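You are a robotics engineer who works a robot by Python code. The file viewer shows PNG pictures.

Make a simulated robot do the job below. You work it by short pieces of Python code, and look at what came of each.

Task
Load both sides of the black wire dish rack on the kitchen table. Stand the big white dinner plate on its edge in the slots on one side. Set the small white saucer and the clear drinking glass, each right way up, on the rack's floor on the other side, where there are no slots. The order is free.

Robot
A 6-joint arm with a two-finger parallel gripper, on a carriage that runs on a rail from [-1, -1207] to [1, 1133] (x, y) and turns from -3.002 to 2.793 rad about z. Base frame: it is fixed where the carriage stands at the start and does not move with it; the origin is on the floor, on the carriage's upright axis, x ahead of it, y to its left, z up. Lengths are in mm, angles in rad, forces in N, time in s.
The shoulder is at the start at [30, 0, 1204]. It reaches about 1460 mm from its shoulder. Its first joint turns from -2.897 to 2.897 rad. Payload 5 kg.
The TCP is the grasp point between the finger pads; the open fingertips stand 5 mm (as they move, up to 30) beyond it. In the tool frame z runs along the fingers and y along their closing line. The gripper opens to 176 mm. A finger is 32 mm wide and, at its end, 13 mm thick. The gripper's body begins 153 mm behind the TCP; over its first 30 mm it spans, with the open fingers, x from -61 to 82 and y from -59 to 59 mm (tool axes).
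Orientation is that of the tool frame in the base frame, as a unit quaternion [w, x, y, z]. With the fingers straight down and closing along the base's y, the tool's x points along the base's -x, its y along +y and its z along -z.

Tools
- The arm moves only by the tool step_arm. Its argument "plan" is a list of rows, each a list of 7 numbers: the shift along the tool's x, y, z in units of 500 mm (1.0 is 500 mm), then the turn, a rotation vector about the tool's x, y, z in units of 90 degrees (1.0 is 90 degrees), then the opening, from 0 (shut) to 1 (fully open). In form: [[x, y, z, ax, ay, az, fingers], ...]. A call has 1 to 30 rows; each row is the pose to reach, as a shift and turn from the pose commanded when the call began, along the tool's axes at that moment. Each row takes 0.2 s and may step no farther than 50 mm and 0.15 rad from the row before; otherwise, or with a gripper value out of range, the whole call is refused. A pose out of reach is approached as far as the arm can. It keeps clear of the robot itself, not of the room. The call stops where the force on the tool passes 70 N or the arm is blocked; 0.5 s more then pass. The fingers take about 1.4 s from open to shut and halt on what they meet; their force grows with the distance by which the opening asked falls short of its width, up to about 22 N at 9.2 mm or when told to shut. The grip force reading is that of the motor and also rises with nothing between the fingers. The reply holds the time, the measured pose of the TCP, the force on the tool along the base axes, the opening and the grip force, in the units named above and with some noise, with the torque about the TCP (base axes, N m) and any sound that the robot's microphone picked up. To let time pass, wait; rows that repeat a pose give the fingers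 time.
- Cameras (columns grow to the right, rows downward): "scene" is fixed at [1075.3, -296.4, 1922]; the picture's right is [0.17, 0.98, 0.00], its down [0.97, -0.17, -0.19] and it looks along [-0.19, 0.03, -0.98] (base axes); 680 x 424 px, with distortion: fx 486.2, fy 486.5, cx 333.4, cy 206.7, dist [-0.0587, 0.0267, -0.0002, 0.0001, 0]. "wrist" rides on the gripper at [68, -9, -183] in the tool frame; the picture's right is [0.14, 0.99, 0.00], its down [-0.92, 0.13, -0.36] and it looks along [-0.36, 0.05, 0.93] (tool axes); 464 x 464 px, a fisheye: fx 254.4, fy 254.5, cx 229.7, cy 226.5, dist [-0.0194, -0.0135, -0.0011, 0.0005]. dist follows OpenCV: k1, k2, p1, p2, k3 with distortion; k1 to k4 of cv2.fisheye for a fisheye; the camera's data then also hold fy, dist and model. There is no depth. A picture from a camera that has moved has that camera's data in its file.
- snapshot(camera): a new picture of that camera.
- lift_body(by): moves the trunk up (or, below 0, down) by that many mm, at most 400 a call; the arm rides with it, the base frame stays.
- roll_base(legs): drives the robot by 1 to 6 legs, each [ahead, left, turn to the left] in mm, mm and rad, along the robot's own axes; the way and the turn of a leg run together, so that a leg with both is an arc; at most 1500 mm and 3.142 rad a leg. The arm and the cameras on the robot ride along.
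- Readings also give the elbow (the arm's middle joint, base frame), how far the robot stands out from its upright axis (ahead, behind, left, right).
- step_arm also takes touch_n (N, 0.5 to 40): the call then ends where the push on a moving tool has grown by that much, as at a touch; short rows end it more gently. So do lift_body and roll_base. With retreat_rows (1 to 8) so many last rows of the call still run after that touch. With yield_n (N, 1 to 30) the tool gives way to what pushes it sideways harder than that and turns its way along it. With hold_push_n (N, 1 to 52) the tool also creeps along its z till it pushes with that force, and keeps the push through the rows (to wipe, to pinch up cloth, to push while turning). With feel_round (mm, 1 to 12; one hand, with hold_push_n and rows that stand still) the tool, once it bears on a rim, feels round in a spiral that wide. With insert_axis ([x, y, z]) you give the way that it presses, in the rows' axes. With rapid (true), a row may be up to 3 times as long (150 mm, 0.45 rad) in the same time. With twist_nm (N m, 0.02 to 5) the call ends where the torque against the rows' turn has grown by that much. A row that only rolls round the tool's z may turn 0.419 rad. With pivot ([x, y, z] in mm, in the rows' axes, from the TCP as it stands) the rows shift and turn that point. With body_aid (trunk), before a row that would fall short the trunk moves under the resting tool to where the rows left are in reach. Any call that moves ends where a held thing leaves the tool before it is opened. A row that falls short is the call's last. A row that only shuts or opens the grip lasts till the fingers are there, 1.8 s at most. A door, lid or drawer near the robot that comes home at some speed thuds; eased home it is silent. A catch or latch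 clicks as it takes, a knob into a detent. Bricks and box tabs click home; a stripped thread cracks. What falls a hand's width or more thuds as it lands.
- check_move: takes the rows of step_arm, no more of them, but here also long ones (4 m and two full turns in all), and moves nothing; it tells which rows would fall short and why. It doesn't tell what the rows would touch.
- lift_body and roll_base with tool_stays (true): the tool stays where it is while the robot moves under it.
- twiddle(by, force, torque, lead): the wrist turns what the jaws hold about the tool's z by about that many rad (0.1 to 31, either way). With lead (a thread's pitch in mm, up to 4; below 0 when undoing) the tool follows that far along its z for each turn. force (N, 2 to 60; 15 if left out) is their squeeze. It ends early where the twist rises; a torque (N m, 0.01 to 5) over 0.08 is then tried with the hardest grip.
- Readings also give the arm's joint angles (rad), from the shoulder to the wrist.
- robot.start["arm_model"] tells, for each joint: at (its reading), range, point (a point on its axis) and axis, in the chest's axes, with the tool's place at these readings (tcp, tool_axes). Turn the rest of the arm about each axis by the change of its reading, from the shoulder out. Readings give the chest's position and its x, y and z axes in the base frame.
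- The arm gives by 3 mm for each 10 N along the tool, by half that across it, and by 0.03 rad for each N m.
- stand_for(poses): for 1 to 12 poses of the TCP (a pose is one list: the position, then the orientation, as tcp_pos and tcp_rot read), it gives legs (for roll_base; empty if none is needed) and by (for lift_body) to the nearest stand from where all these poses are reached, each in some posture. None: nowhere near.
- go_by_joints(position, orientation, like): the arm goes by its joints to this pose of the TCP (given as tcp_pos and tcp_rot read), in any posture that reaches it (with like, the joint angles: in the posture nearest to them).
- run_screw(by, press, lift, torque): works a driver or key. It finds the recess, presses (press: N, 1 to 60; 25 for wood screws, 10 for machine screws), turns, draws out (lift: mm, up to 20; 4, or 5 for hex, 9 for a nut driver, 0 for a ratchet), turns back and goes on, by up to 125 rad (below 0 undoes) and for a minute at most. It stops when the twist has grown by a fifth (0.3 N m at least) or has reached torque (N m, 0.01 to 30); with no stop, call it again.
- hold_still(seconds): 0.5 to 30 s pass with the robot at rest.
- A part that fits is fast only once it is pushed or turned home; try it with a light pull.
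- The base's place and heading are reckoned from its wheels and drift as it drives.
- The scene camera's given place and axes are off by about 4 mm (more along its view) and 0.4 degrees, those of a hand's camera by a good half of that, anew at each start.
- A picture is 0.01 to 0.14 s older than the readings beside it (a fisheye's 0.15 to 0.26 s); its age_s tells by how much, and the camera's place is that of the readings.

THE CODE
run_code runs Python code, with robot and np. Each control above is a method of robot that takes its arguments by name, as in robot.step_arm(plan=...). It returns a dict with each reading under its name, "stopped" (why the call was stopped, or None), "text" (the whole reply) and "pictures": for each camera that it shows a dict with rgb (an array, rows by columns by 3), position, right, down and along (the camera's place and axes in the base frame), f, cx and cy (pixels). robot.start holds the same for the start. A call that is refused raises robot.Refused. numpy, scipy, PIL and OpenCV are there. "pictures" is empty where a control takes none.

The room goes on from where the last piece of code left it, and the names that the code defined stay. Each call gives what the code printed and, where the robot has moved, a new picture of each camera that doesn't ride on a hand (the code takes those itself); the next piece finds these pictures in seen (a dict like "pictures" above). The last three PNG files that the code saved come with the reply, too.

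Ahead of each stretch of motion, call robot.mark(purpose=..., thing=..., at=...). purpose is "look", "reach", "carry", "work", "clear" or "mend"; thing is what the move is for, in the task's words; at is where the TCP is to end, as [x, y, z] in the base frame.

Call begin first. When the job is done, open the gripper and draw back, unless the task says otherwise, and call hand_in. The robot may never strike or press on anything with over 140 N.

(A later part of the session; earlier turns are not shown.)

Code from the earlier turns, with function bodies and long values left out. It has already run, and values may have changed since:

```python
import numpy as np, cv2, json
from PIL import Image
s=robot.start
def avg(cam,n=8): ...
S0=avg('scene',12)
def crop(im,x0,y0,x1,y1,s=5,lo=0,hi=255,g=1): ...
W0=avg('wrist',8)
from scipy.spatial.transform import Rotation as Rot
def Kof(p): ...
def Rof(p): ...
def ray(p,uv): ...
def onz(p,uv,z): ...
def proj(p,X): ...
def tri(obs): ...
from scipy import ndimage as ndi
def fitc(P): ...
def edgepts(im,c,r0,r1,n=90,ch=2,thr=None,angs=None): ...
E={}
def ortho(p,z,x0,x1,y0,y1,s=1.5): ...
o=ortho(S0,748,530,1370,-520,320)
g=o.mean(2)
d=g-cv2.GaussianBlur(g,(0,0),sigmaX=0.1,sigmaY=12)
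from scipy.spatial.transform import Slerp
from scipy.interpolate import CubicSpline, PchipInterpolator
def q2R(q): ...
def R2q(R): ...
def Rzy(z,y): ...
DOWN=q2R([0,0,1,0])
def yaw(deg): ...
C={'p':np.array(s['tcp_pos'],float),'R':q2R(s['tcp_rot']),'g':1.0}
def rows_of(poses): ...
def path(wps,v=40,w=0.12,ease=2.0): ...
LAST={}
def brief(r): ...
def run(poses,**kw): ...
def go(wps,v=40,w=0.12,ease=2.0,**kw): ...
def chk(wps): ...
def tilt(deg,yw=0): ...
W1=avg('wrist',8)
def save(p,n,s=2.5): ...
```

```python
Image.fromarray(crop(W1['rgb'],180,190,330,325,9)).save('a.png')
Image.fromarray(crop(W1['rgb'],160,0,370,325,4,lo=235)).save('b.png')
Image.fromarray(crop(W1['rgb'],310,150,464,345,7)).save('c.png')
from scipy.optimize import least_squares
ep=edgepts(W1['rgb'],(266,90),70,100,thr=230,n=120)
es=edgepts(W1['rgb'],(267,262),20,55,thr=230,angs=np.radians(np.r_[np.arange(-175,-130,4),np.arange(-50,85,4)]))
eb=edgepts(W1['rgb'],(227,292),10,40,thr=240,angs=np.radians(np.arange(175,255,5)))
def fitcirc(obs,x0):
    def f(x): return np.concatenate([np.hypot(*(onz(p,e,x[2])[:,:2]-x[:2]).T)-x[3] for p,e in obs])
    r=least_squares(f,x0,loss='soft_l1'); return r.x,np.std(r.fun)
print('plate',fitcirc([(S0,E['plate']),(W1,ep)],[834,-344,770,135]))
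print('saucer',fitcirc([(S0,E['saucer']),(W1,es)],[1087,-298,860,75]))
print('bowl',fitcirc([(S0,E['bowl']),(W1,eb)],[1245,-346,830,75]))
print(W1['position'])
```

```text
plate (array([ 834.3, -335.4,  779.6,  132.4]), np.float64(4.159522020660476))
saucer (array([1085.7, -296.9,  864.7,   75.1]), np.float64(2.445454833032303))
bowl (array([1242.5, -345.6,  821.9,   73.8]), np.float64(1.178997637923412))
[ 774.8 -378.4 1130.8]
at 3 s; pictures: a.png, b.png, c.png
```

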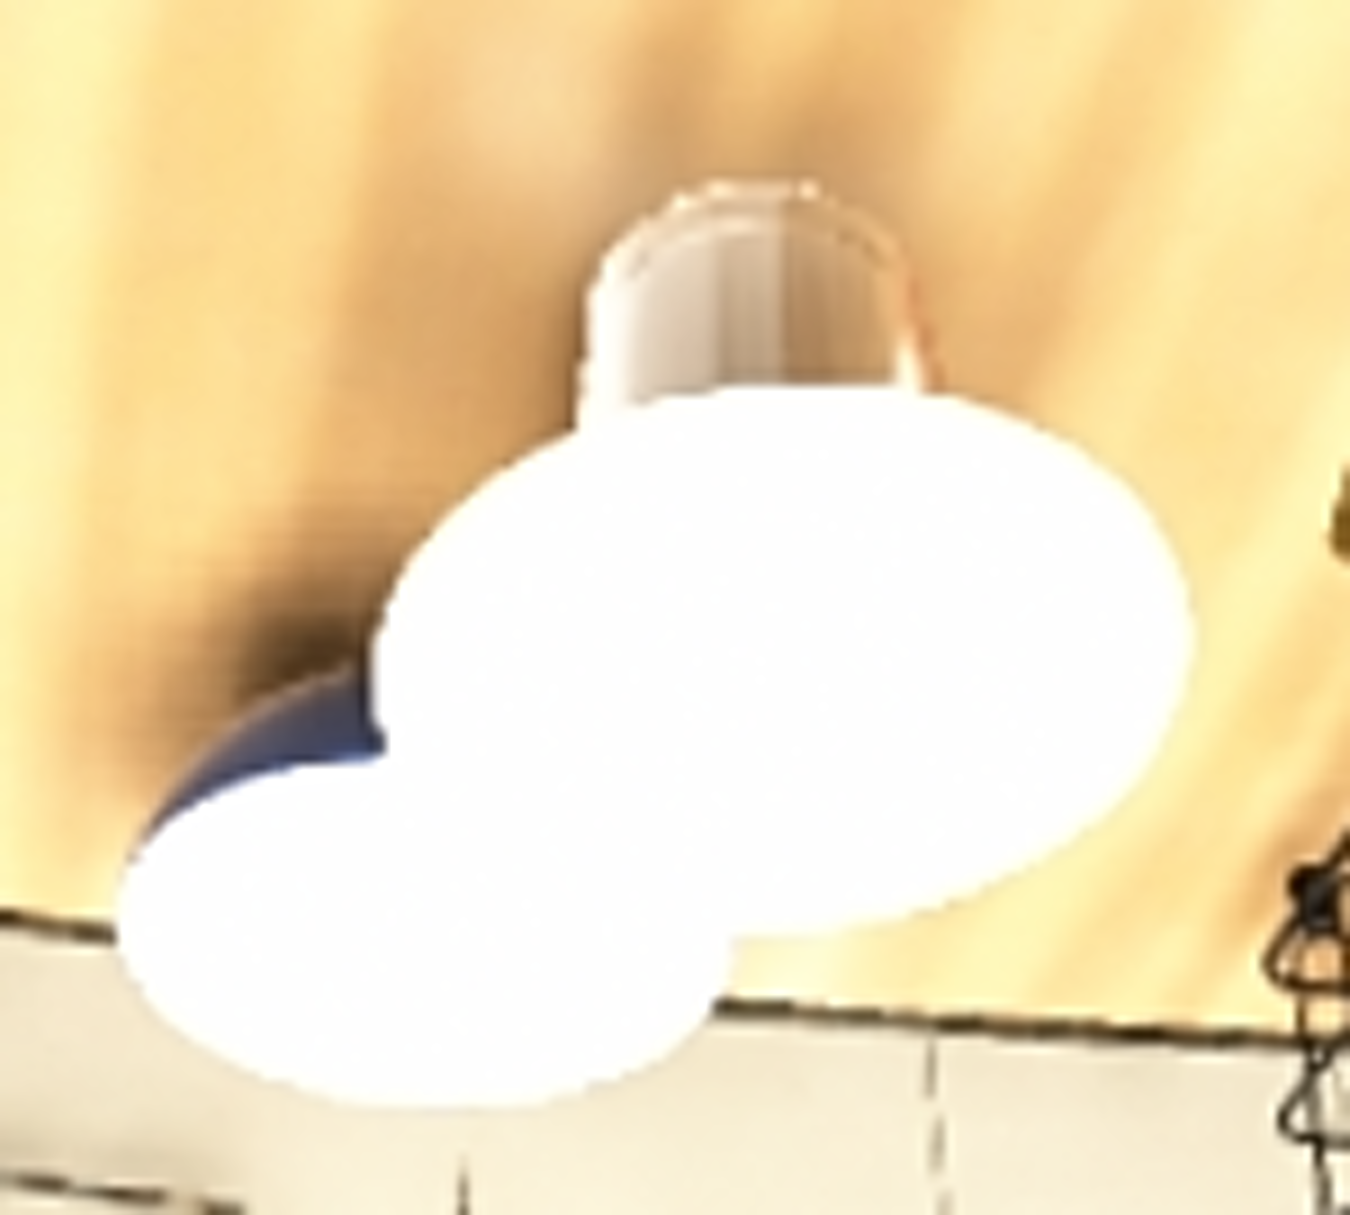

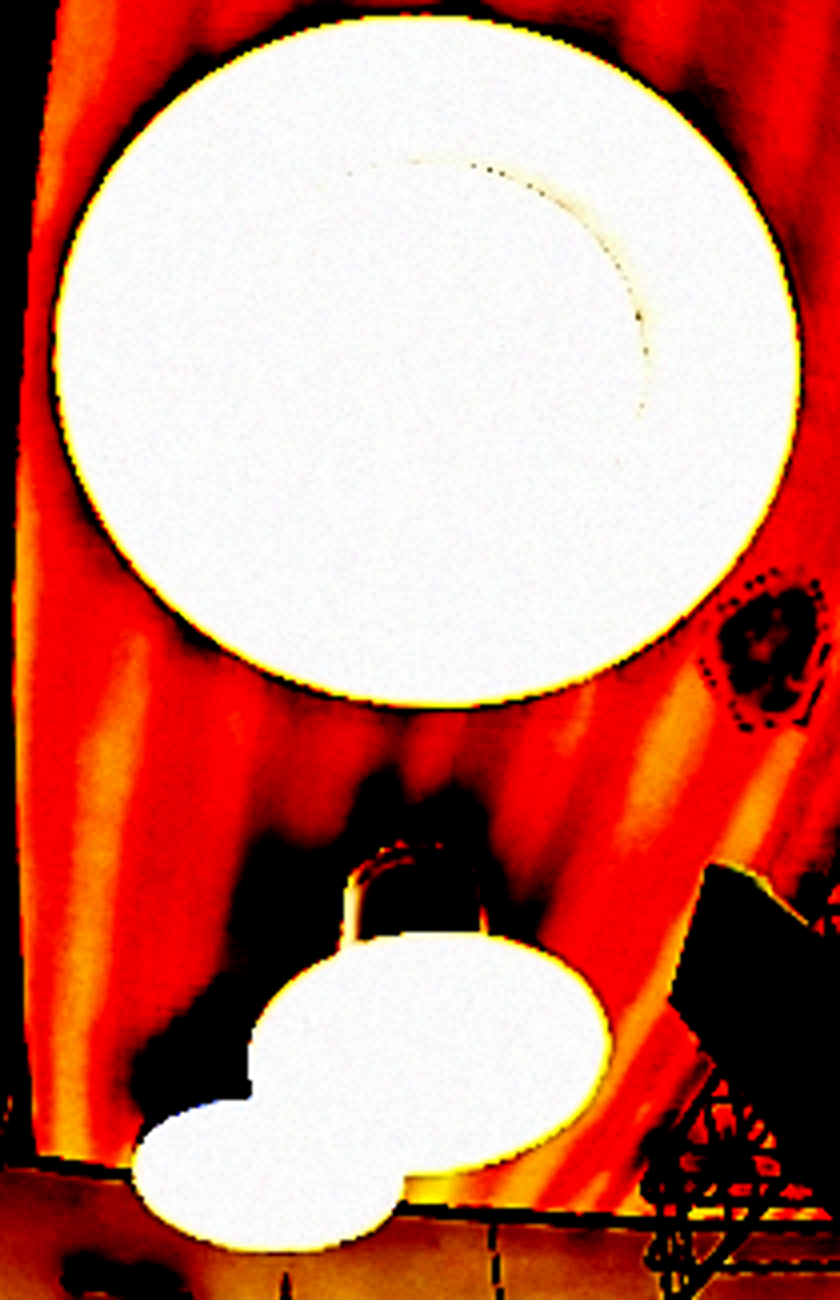

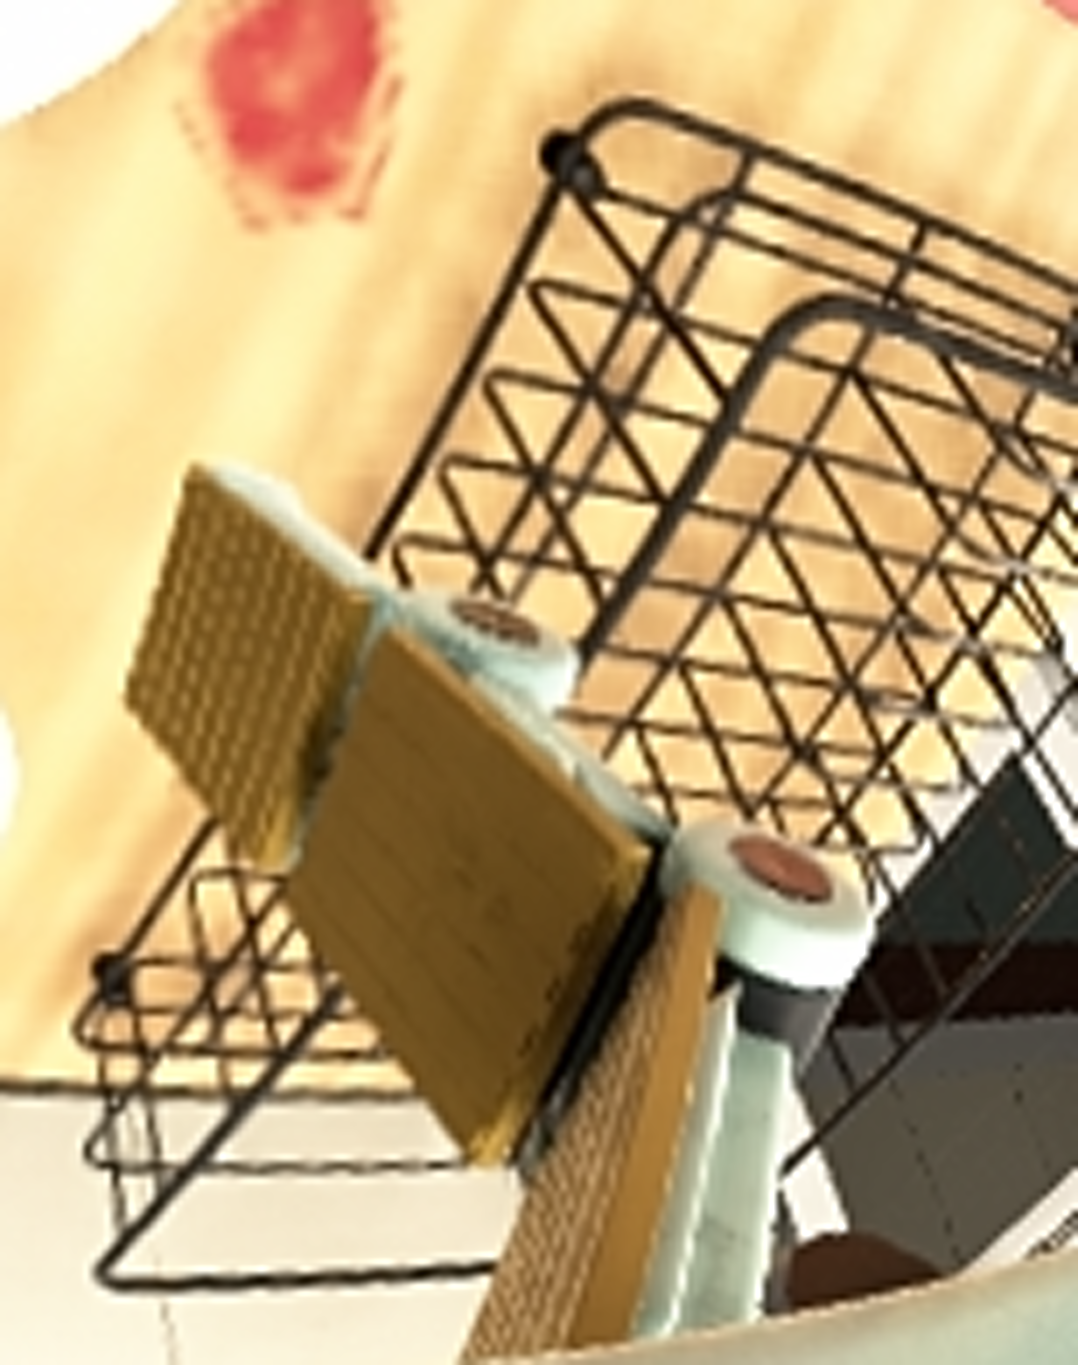

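```python
def avg(cam,n=8):
    ps=[robot.snapshot(camera=cam)['pictures'][cam] for i in range(n)]
    q=dict(ps[0])
    for k in('rgb','position','right','down','along'): q[k]=np.mean([np.array(p[k],float) for p in ps],0)
    q['sd']=np.std([p['position'] for p in ps],0)
    return q
W1=avg('wrist',10); print(W1['position'],W1['sd'])
S1=avg('scene',10)
def corr(p,d):
    q=dict(p); R=Rof(p); q['position']=np.array(p['position'])+R@d[:3]
    R2=R@Rot.from_rotvec(np.radians(d[3:6])).as_matrix(); q['right'],q['down'],q['along']=R2.T
    return q
# gripper mask for open hand
mk=np.zeros((464,464),np.uint8)
for poly in ([(0,840),(30,650),(180,575),(380,540),(385,690),(290,780),(210,860),(215,915),(500,990),(800,1035),(1110,1015),(1110,950),(965,760),(1005,630),(1190,710),(1320,820),(1290,960),(1392,950),(1392,1392),(0,1392)],):
    cv2.fillPoly(mk,[(np.array(poly)/3).astype(np.int32)],1)
yy,xx=np.mgrid[:464,:464]; mk[np.hypot(xx-229.7,yy-226.5)>262]=1
W0['mask']=mk; W1['mask']=mk
M=dict(tz=748,tx=950,ty=-92,ta=0,thx=395,thy=397,px=834,py=-336,pz=775,pr=134,sx=1086,sy=-292,sz=865,sr=75,bx=1243,by=-340,bz=822,br=74,
 rx=1091,ry=60,ra=0.3,a0=203,b0=152,z0=763,a1=206,b1=155,z1=818,a2=209,b2=157,z2=871,cr=25,u0=-176,du=30.1,u10=146,u11=176,zc=763,v0=-88,v1=-3,v2=99,zl=763,l0=5,l1=15,l2=113,l3=118,lz=815)
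def rrect(a,b,r,n=14):
    out=[]
    for k,(sx,sy) in enumerate(((1,1),(-1,1),(-1,-1),(1,-1))):
        th=np.linspace(k*np.pi/2,(k+1)*np.pi/2,5); arc=np.c_[sx*(a-r)+r*np.cos(th),sy*(b-r)+r*np.sin(th)]; out.append(arc)
    P=[]
    for k in range(4):
        P.append(out[k]); P.append(np.linspace(out[k][-1],out[(k+1)%4][0],n+2)[1:-1])
    return np.vstack(P)
def tf(P,x,y,a):
    P=np.array(P,float); c,s_=np.cos(np.radians(a)),np.sin(np.radians(a)); return np.c_[x+c*P[:,0]-s_*P[:,1],y+s_*P[:,0]+c*P[:,1],P[:,2]]
def wz(P,z): return np.c_[P,np.full(len(P),z)]
def circ(x,y,z,r,n=60): th=np.linspace(0,2*np.pi,n,endpoint=False); return np.c_[x+r*np.cos(th),y+r*np.sin(th),np.full(n,z)]
def curves(M):
    c={}
    cs=[(-1,-1),(1,-1),(1,1),(-1,1)]
    for k in range(4):
        h=np.array([M['thx'],M['thy']]); c['t%d'%k]=tf(wz(np.linspace(h*cs[k],h*cs[(k+1)%4],32)[1:-1],M['tz']),M['tx'],M['ty'],M['ta'])
    for k in 'psb': c['c'+k]=circ(M[k+'x'],M[k+'y'],M[k+'z'],M[k+'r'])
    T=lambda P: tf(P,M['rx'],M['ry'],M['ra'])
    for k in '012': c['w_rim'+k]=T(wz(rrect(M['a'+k],M['b'+k],M['cr'],24),M['z'+k]))
    us=[M['u0']+i*M['du'] for i in range(10)]+[M['u10'],M['u11']]
    for i,u in enumerate(us):
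        c['w_c%d'%i]=T(np.linspace((u,-M['b0']+5,M['zc']),(u,M['b0']-5,M['zc']),22))
        for sg in(-1,1): c['w_v%d_%d'%(i,sg)]=T(np.linspace((u,sg*M['b0'],M['z0']),(u,sg*M['b2'],M['z2']),8)[1:-1])
        if i<10:
            c['w_l%d'%i]=T(np.linspace((u,M['l1']+5,M['lz']),(u,M['l2']-5,M['lz']),8))
            c['w_la%d'%i]=T(np.linspace((u,M['l0'],M['zc']),(u,M['l1'],M['lz']),6)[1:-1])
            c['w_lb%d'%i]=T(np.linspace((u,M['l3'],M['zc']),(u,M['l2'],M['lz']),6)[1:-1])
    for k in '012': c['w_g'+k]=T(np.linspace((-M['a0']+8,M['v'+k],M['zl']),(M['a0']-8,M['v'+k],M['zl']),27))
    return c
CAL={'radial':np.zeros(6),'fisheye':np.zeros(6)}
def cam(p): return corr(p,CAL[p['model']]+p.get('dd',0))
def overlay(p,name,box=None,s=3,cs=None):
    h,w=p['rgb'].shape[:2]; box=box or (0,0,w,h)
    im=crop(p['rgb'],*box,s).copy(); q=cam(p)
    for k,P in (cs or curves(M)).items():
        for u in (proj(q,P)-box[:2]+.5)*s-.5:
            if np.all(np.abs(u)<1e4): cv2.circle(im,(int(round(u[0])),int(round(u[1]))),2,(0,200,255) if k[:3]=='w_l' else (0,255,0) if k[0]=='w' else (255,0,255),-1)
    Image.fromarray(im).save(name)
CAL['radial']=np.array([3,0,0,0,0.17,0.])
overlay(S0,'a.png',(200,50,620,424),3); overlay(W1,'b.png',(150,0,464,350),4); overlay(W0,'c.png',(260,160,464,370),5)
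```

```text
[ 774.8 -378.4 1130.8] [0. 0. 0.]
at 3 s; pictures: a.png, b.png, c.png
```

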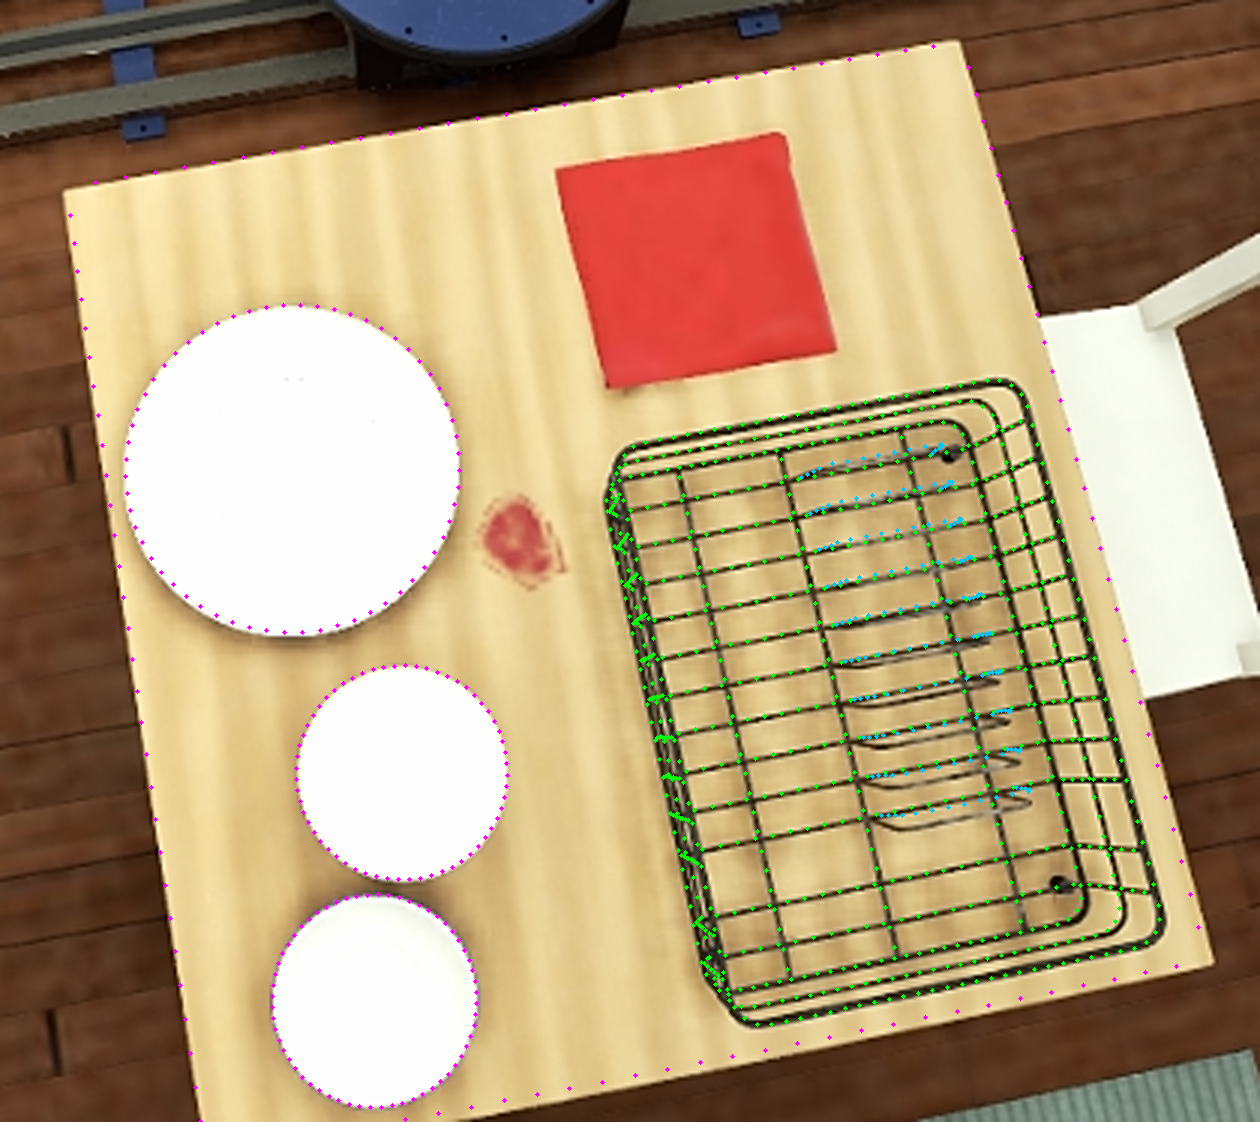

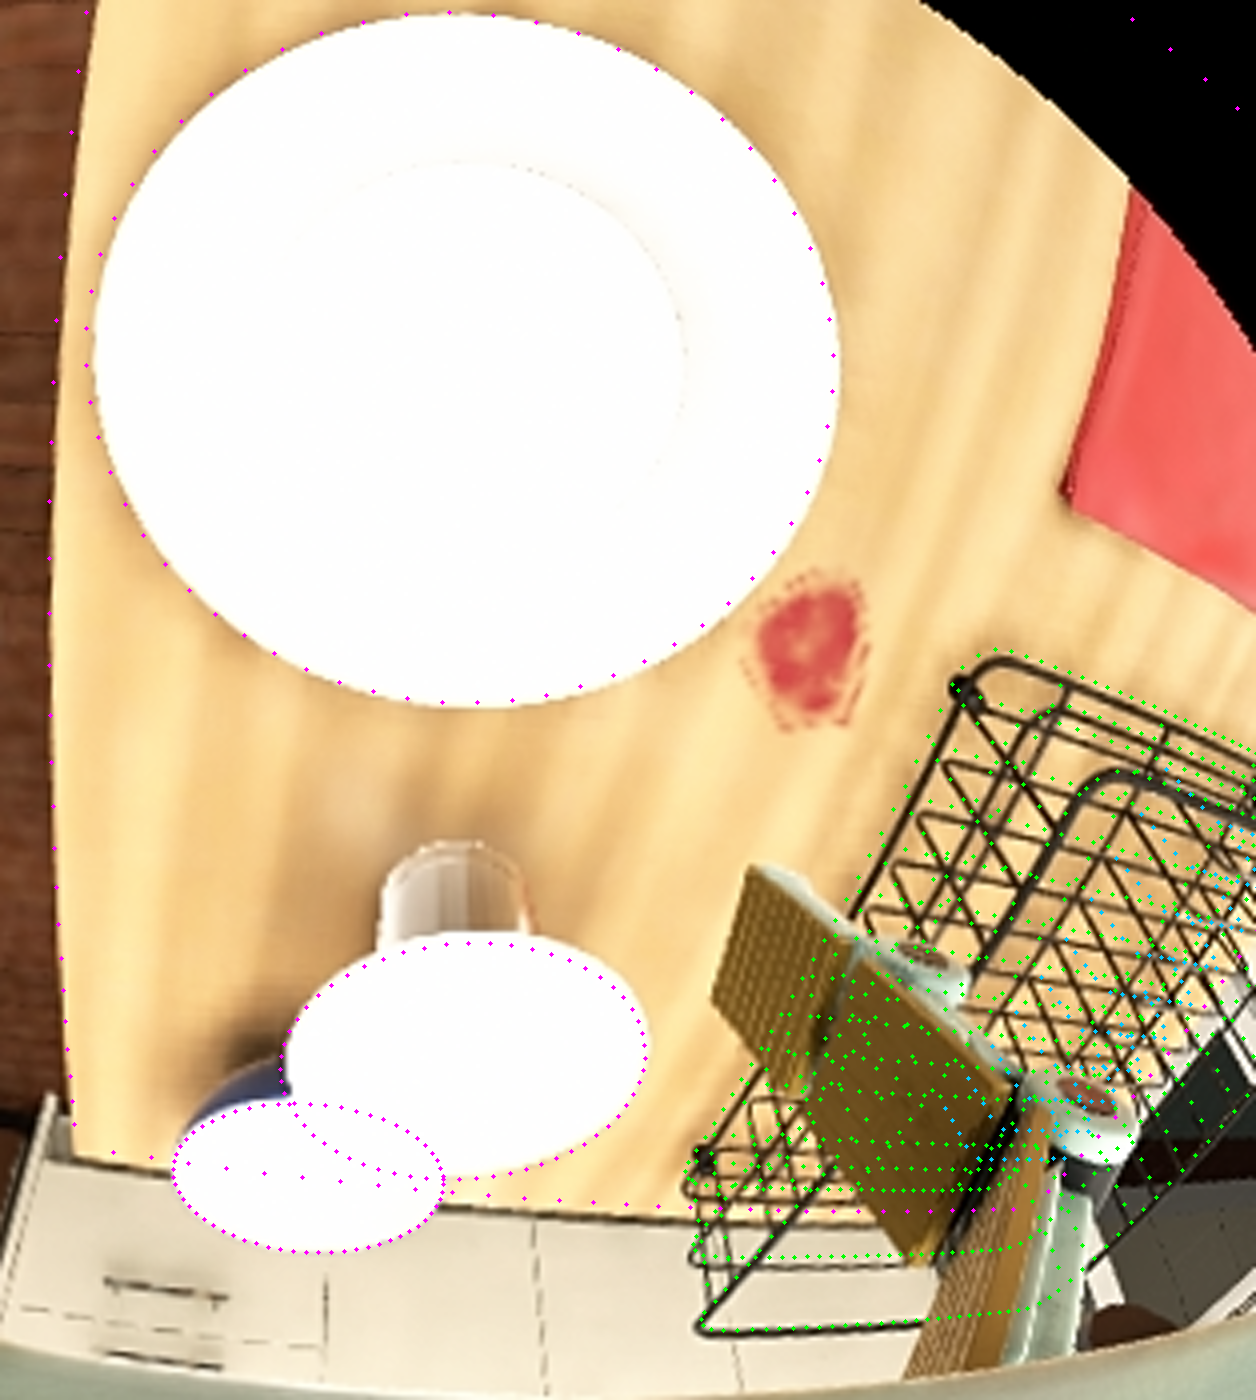

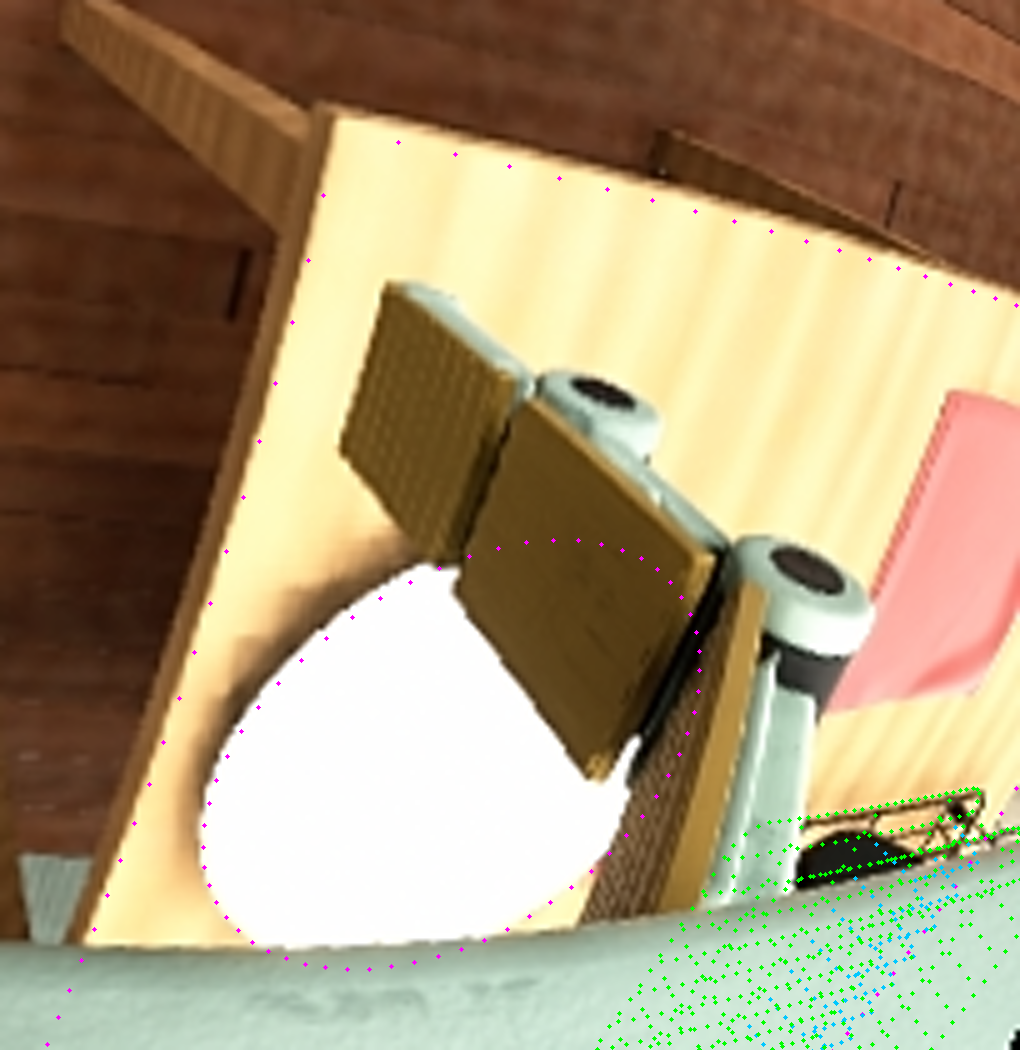

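```python
M.update(ll=11,thx=400,thy=400,tx=952,sz=860,l2=110,l3=113)
_cv=curves
def curves(M):
    c=_cv(M); T=lambda P: tf(P,M['rx'],M['ry'],M['ra'])
    for i in range(10):
        u=M['u0']+i*M['du']; ul=u+M['ll']
        c['w_l%d'%i]=T(np.linspace((ul,M['l1']+8,M['lz']),(ul,M['l2']-8,M['lz']),8))
        c['w_la%d'%i]=T(np.linspace((u,M['l0'],M['zc']),(ul,M['l1'],M['lz']),6)[1:-1])
        c['w_lb%d'%i]=T(np.linspace((u,M['l3'],M['zc']),(ul,M['l2'],M['lz']),6)[1:-1])
    return c
def measure_(p,rng,keys=None):
    q=cam(p); out=[]; im=p['rgb']; h,w=im.shape[:2]; gray=im.mean(2); cs=curves(M)
    UV={k:proj(q,P) for k,P in cs.items()}
    dense={k:np.vstack([np.linspace(a,b,12) for a,b in zip(u[:-1],u[1:])]) for k,u in UV.items() if k[0]=='w'}
    from scipy.spatial import cKDTree
    for k,uv in UV.items():
        if keys and not k.startswith(keys): continue
        if k.startswith(p.get('skip',('zzz',))): continue
        t=np.gradient(uv,axis=0); t/=np.linalg.norm(t,axis=1,keepdims=True)+1e-9; nn=np.c_[-t[:,1],t[:,0]]
        if k[0]=='w': dd=cKDTree(np.vstack([v for kk,v in dense.items() if kk!=k])).query(uv)[0]
        for i,(u,n) in enumerate(zip(uv,nn)):
            if not(5<u[0]<w-6 and 5<u[1]<h-6): continue
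            if 'mask' in p and p['mask'][int(u[1]),int(u[0])]: continue
            ss=np.arange(-rng-2,rng+2.01,0.1); xy=u+ss[:,None]*n
            if k[0]=='w':
                if dd[i]<2.5: continue
                v=ndi.gaussian_filter1d(ndi.map_coordinates(gray,[xy[:,1],xy[:,0]],order=1,mode='nearest'),6)
                j=20+np.argmin(v[20:-20])
                if j in(20,len(v)-21) or min(v[j-20],v[j+20])-v[j]<25: continue
            else:
                ch=im[:,:,2] if k[0]=='c' else im[:,:,0]
                v=np.abs(ndi.gaussian_filter1d(ndi.map_coordinates(ch,[xy[:,1],xy[:,0]],order=1,mode='nearest'),6,order=1))*10
                j=20+np.argmax(v[20:-20])
                if j in(20,len(v)-21) or v[j]<25: continue
            out.append((k,i,xy[j],n))
    return out
def ba(views,rngs=(4,3,2,1.5),keys=None,fixed=()):
    names=[k for k in M if k not in fixed]; wv=[p for p in views if p['model']=='fisheye']
    for rng in rngs:
        obs=[measure_(p,rng,keys) for p in views]
        cs=curves(M); off={}; o=0
        for k,P in cs.items(): off[k]=o; o+=len(P)
        O=[(np.array([off[k]+i for k,i,_,_ in ob],int),np.array([a[2] for a in ob]),np.array([a[3] for a in ob])) for ob in obs]
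        m0=np.array([M[k] for k in names],float); n=len(names)
        x0=np.r_[m0,CAL['radial'],CAL['fisheye'],np.concatenate([p.get('dd',np.zeros(6)) for p in wv])]
        def f(x):
            m=dict(M); m.update(zip(names,x[:n])); A=np.vstack(list(curves(m).values())); res=[]; j=n+12
            for p,(ix,xy,nn) in zip(views,O):
                if p['model']=='radial': d=x[n:n+6]
                else: d=x[n+6:n+12]+x[j:j+6]; res.append(x[j:j+6]/np.array([.7,.7,.7,.12,.12,.12])); j+=6
                if len(ix)==0: continue
                e=((proj(corr(p,d),A[ix])-xy)*nn).sum(1)/0.4
                res.append(np.sign(e)*np.sqrt(np.log1p(e*e))*0.6)
            res+= [x[n:n+6]/np.array([4,4,6,.4,.4,.4]),x[n+6:n+12]/np.array([2,2,3,.22,.22,.22]),(x[:n]-m0)/15]
            return np.concatenate(res)
        r=least_squares(f,x0,max_nfev=25); x=r.x
        M.update(zip(names,map(float,x[:n]))); CAL['radial']=x[n:n+6]; CAL['fisheye']=x[n+6:n+12]
        for i,p in enumerate(wv): p['dd']=x[n+12+6*i:n+18+6*i]
        print(rng,[len(o) for o in obs],round(r.cost,1))
    sd=np.sqrt(np.diag(np.linalg.inv(r.jac.T@r.jac)))
    print(' '.join('%s=%.1f(%.1f)'%(k,M[k],e) for k,e in zip(names,sd))); print({k:np.round(v,2).tolist() for k,v in CAL.items()},[np.round(p['dd'],2).tolist() for p in wv])
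W0['skip']=('w','cs','cb','t1','t2'); W1['skip']=('t1','t2')
ba([S0,W0,W1],(5,4,3),keys=('t','c','w_rim'))
ba([S0,W0,W1],(2,1.5,1.5))
overlay(S0,'a.png',(390,160,610,410),5); overlay(W1,'b.png',(150,0,464,350),4)
```

```text
5 [527, 46, 253] 72.6
4 [493, 47, 257] 30.7
3 [519, 46, 258] 29.3
tz=741.0(3.0) tx=949.7(2.5) ty=-85.4(2.6) ta=-0.2(0.2) thx=404.4(1.6) thy=404.4(1.6) px=829.7(2.1) py=-333.0(2.1) pz=768.3(2.9) pr=136.7(0.6) sx=1084.5(2.5) sy=-289.3(2.1) sz=853.6(2.7) sr=76.3(0.4) bx=1242.3(2.9) by=-339.9(2.4) bz=812.3(2.9) br=75.1(0.4) rx=1092.3(2.8) ry=66.4(2.8) ra=-0.2(0.2) a0=204.2(0.9) b0=153.4(0.8) z0=763.4(3.1) a1=208.0(0.9) b1=157.1(0.8) z1=816.0(2.9) a2=209.8(0.9) b2=159.0(0.8) z2=864.9(2.8) cr=18.9(0.9) u0=-176.0(15.0) du=30.1(15.0) u10=146.0(15.0) u11=176.0(15.0) zc=763.0(15.0) v0=-88.0(15.0) v1=-3.0(15.0) v2=99.0(15.0) zl=763.0(15.0) l0=5.0(15.0) l1=15.0(15.0) l2=110.0(15.0) l3=113.0(15.0) lz=815.0(15.0) ll=11.0(15.0)
{'radial': [3.74, 0.3, -8.22, 0.27, 0.33, 0.54], 'fisheye': [-0.79, -0.58, -0.62, 0.45, 0.15, -0.03]} [[0.1, 0.25, 0.11, -0.07, 0.02, 0.0], [-0.19, -0.32, -0.14, 0.2, 0.03, -0.01]]
2 [797, 46, 355] 40.2
1.5 [775, 46, 354] 33.4
1.5 [774, 46, 364] 32.7
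tz=740.7(2.9) tx=949.9(2.4) ty=-85.7(2.5) ta=-0.2(0.2) thx=404.5(1.5) thy=404.5(1.6) px=829.9(2.0) py=-333.3(2.0) pz=768.0(2.8) pr=136.7(0.6) sx=1084.7(2.4) sy=-289.6(2.1) sz=853.3(2.6) sr=76.3(0.4) bx=1242.6(2.9) by=-340.2(2.3) bz=812.1(2.8) br=75.1(0.4) rx=1092.5(2.8) ry=66.2(2.8) ra=-0.2(0.2) a0=204.3(0.9) b0=153.3(0.8) z0=763.0(2.9) a1=208.0(0.9) b1=157.1(0.8) z1=815.6(2.7) a2=209.8(0.9) b2=159.1(0.7) z2=864.6(2.6) cr=18.8(0.9) u0=-177.6(0.8) du=30.4(0.1) u10=147.2(0.7) u11=177.5(0.8) zc=763.3(2.9) v0=-89.3(0.7) v1=-3.2(0.7) v2=100.7(0.9) zl=760.1(3.0) l0=-2.7(2.2) l1=-3.1(2.1) l2=100.1(6.7) l3=101.8(3.5) lz=838.9(2.9) ll=6.2(0.4)
{'radial': [4.09, 0.46, -8.32, 0.26, 0.3, 0.54], 'fisheye': [-0.86, -0.68, -0.46, 0.45, 0.11, -0.03]} [[0.08, 0.25, 0.12, -0.07, 0.01, 0.01], [-0.19, -0.33, -0.14, 0.2, 0.02, -0.02]]
at 3 s; pictures: a.png, b.png
```

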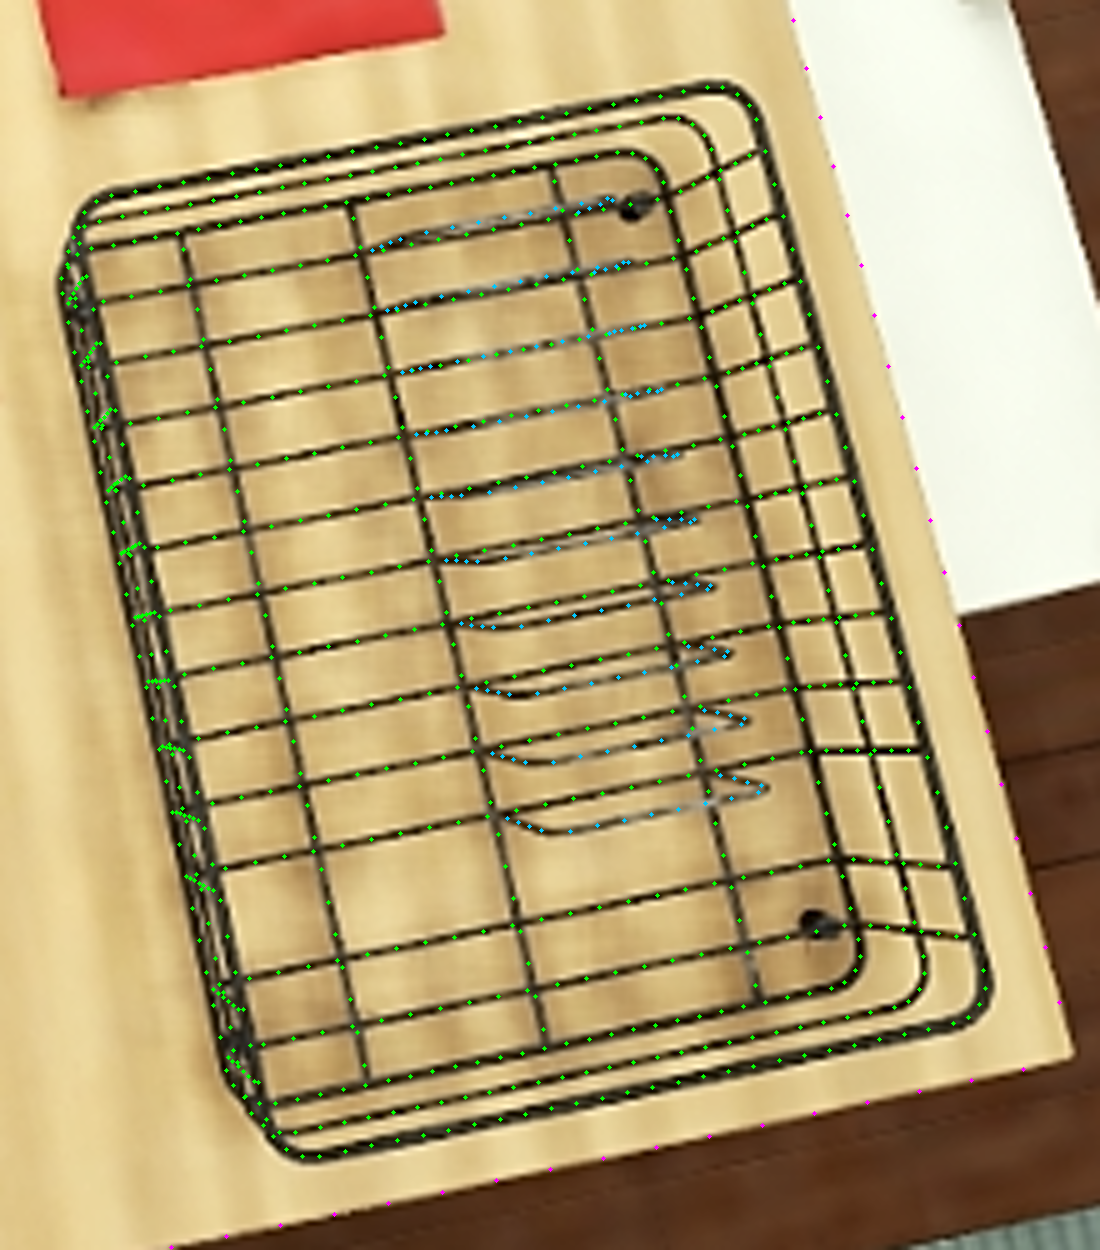

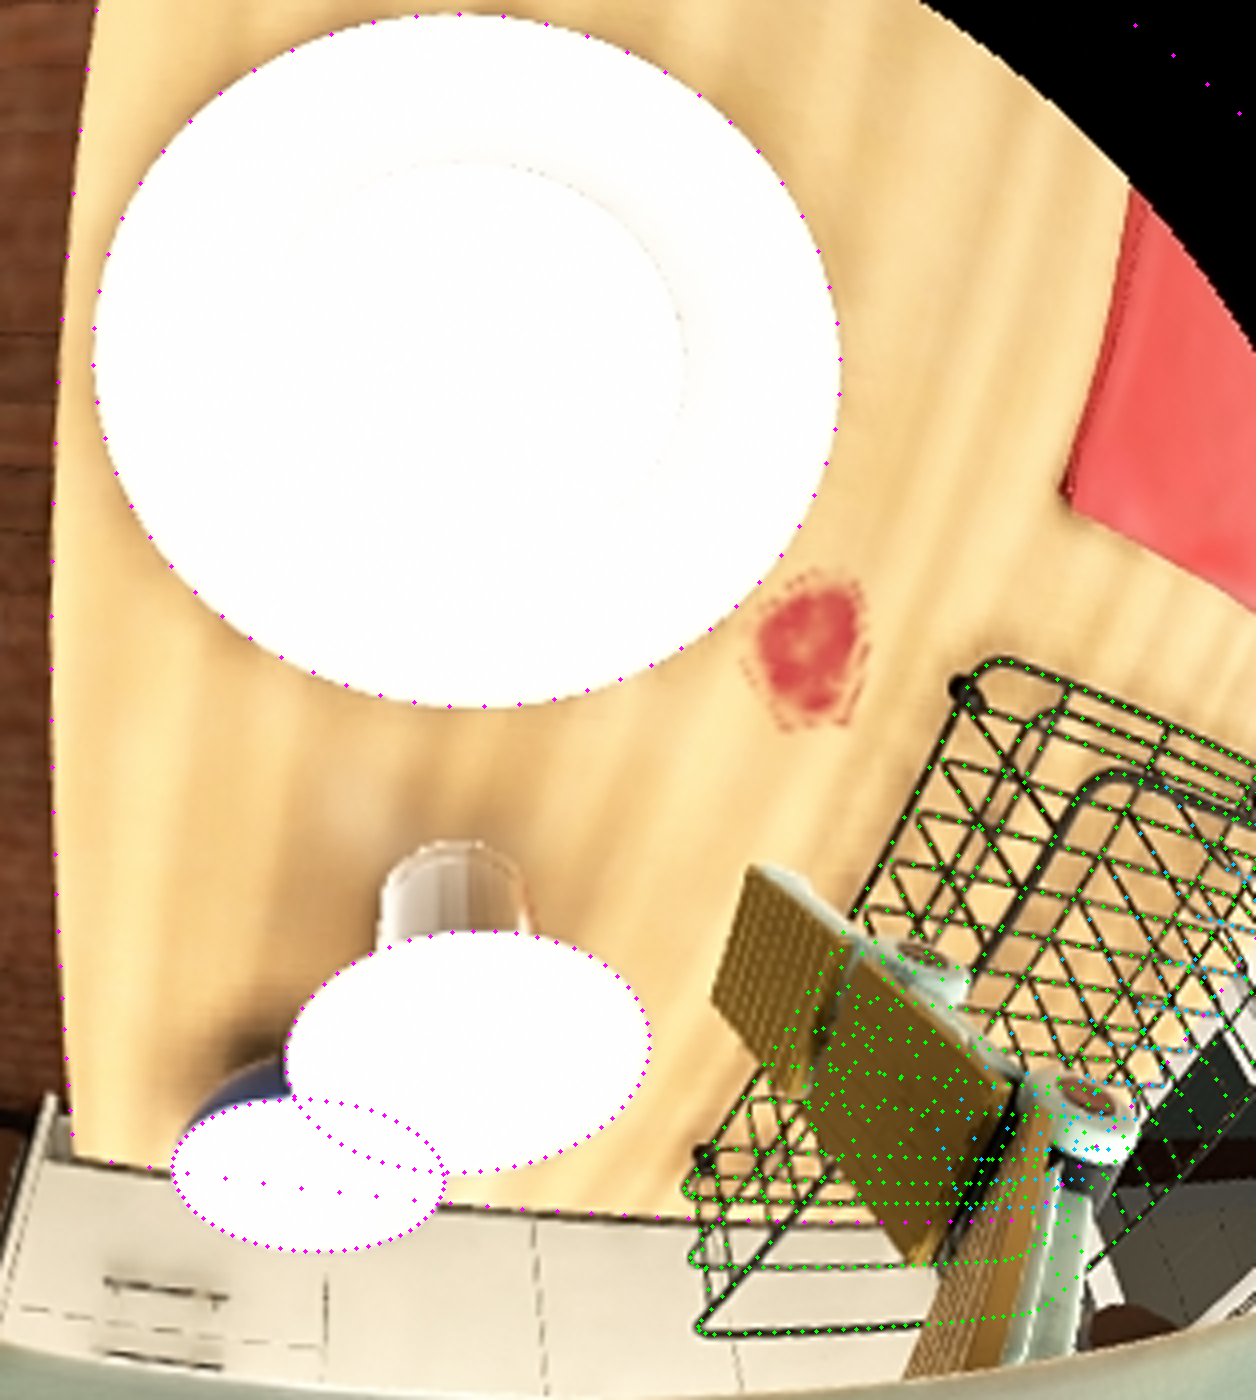

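```python
chk([((1084.7,-289.6,905),yaw(90),1),((1084.7,-289.6,855),yaw(90),1),((1100,-150,930),yaw(90),1),((1112,-12,900),yaw(90),1),((1112,-12,780),yaw(90),1)])
robot.mark(purpose='reach',thing='small white saucer',at=[1085,-290,905])
r=go([((1060,-300,945),tilt(0,80),1.0),((1084.7,-289.6,905),yaw(90),1.0)],v=40,w=0.14)
W2=avg('wrist',10); W2['mask']=mk; W2['r']=r; S2=avg('scene',6)
save(W2,'a.png',3); overlay(W2,'b.png',None,3)
```

```text
every row is in reach
{'stopped': None, 'time_s': 6.4, 'tcp_pos': [1084.4, -289.0, 905.2], 'tcp_rot': [0.004, 0.709, -0.706, -0.002], 'contact_force': [-0.7, 0.6, -0.9], 'moment': [0.01, -0.04, 0.0], 'opening': 175.8, 'grip_force': 0.0, 'joint angles': [0.267, 1.283, 0.0, 0.611, -0.002, 1.253, -1.84]}
["joints allow a turn about the tool's z of: [4.712, -1.047]"]
at 6 s; pictures: scene, a.png, b.png
```

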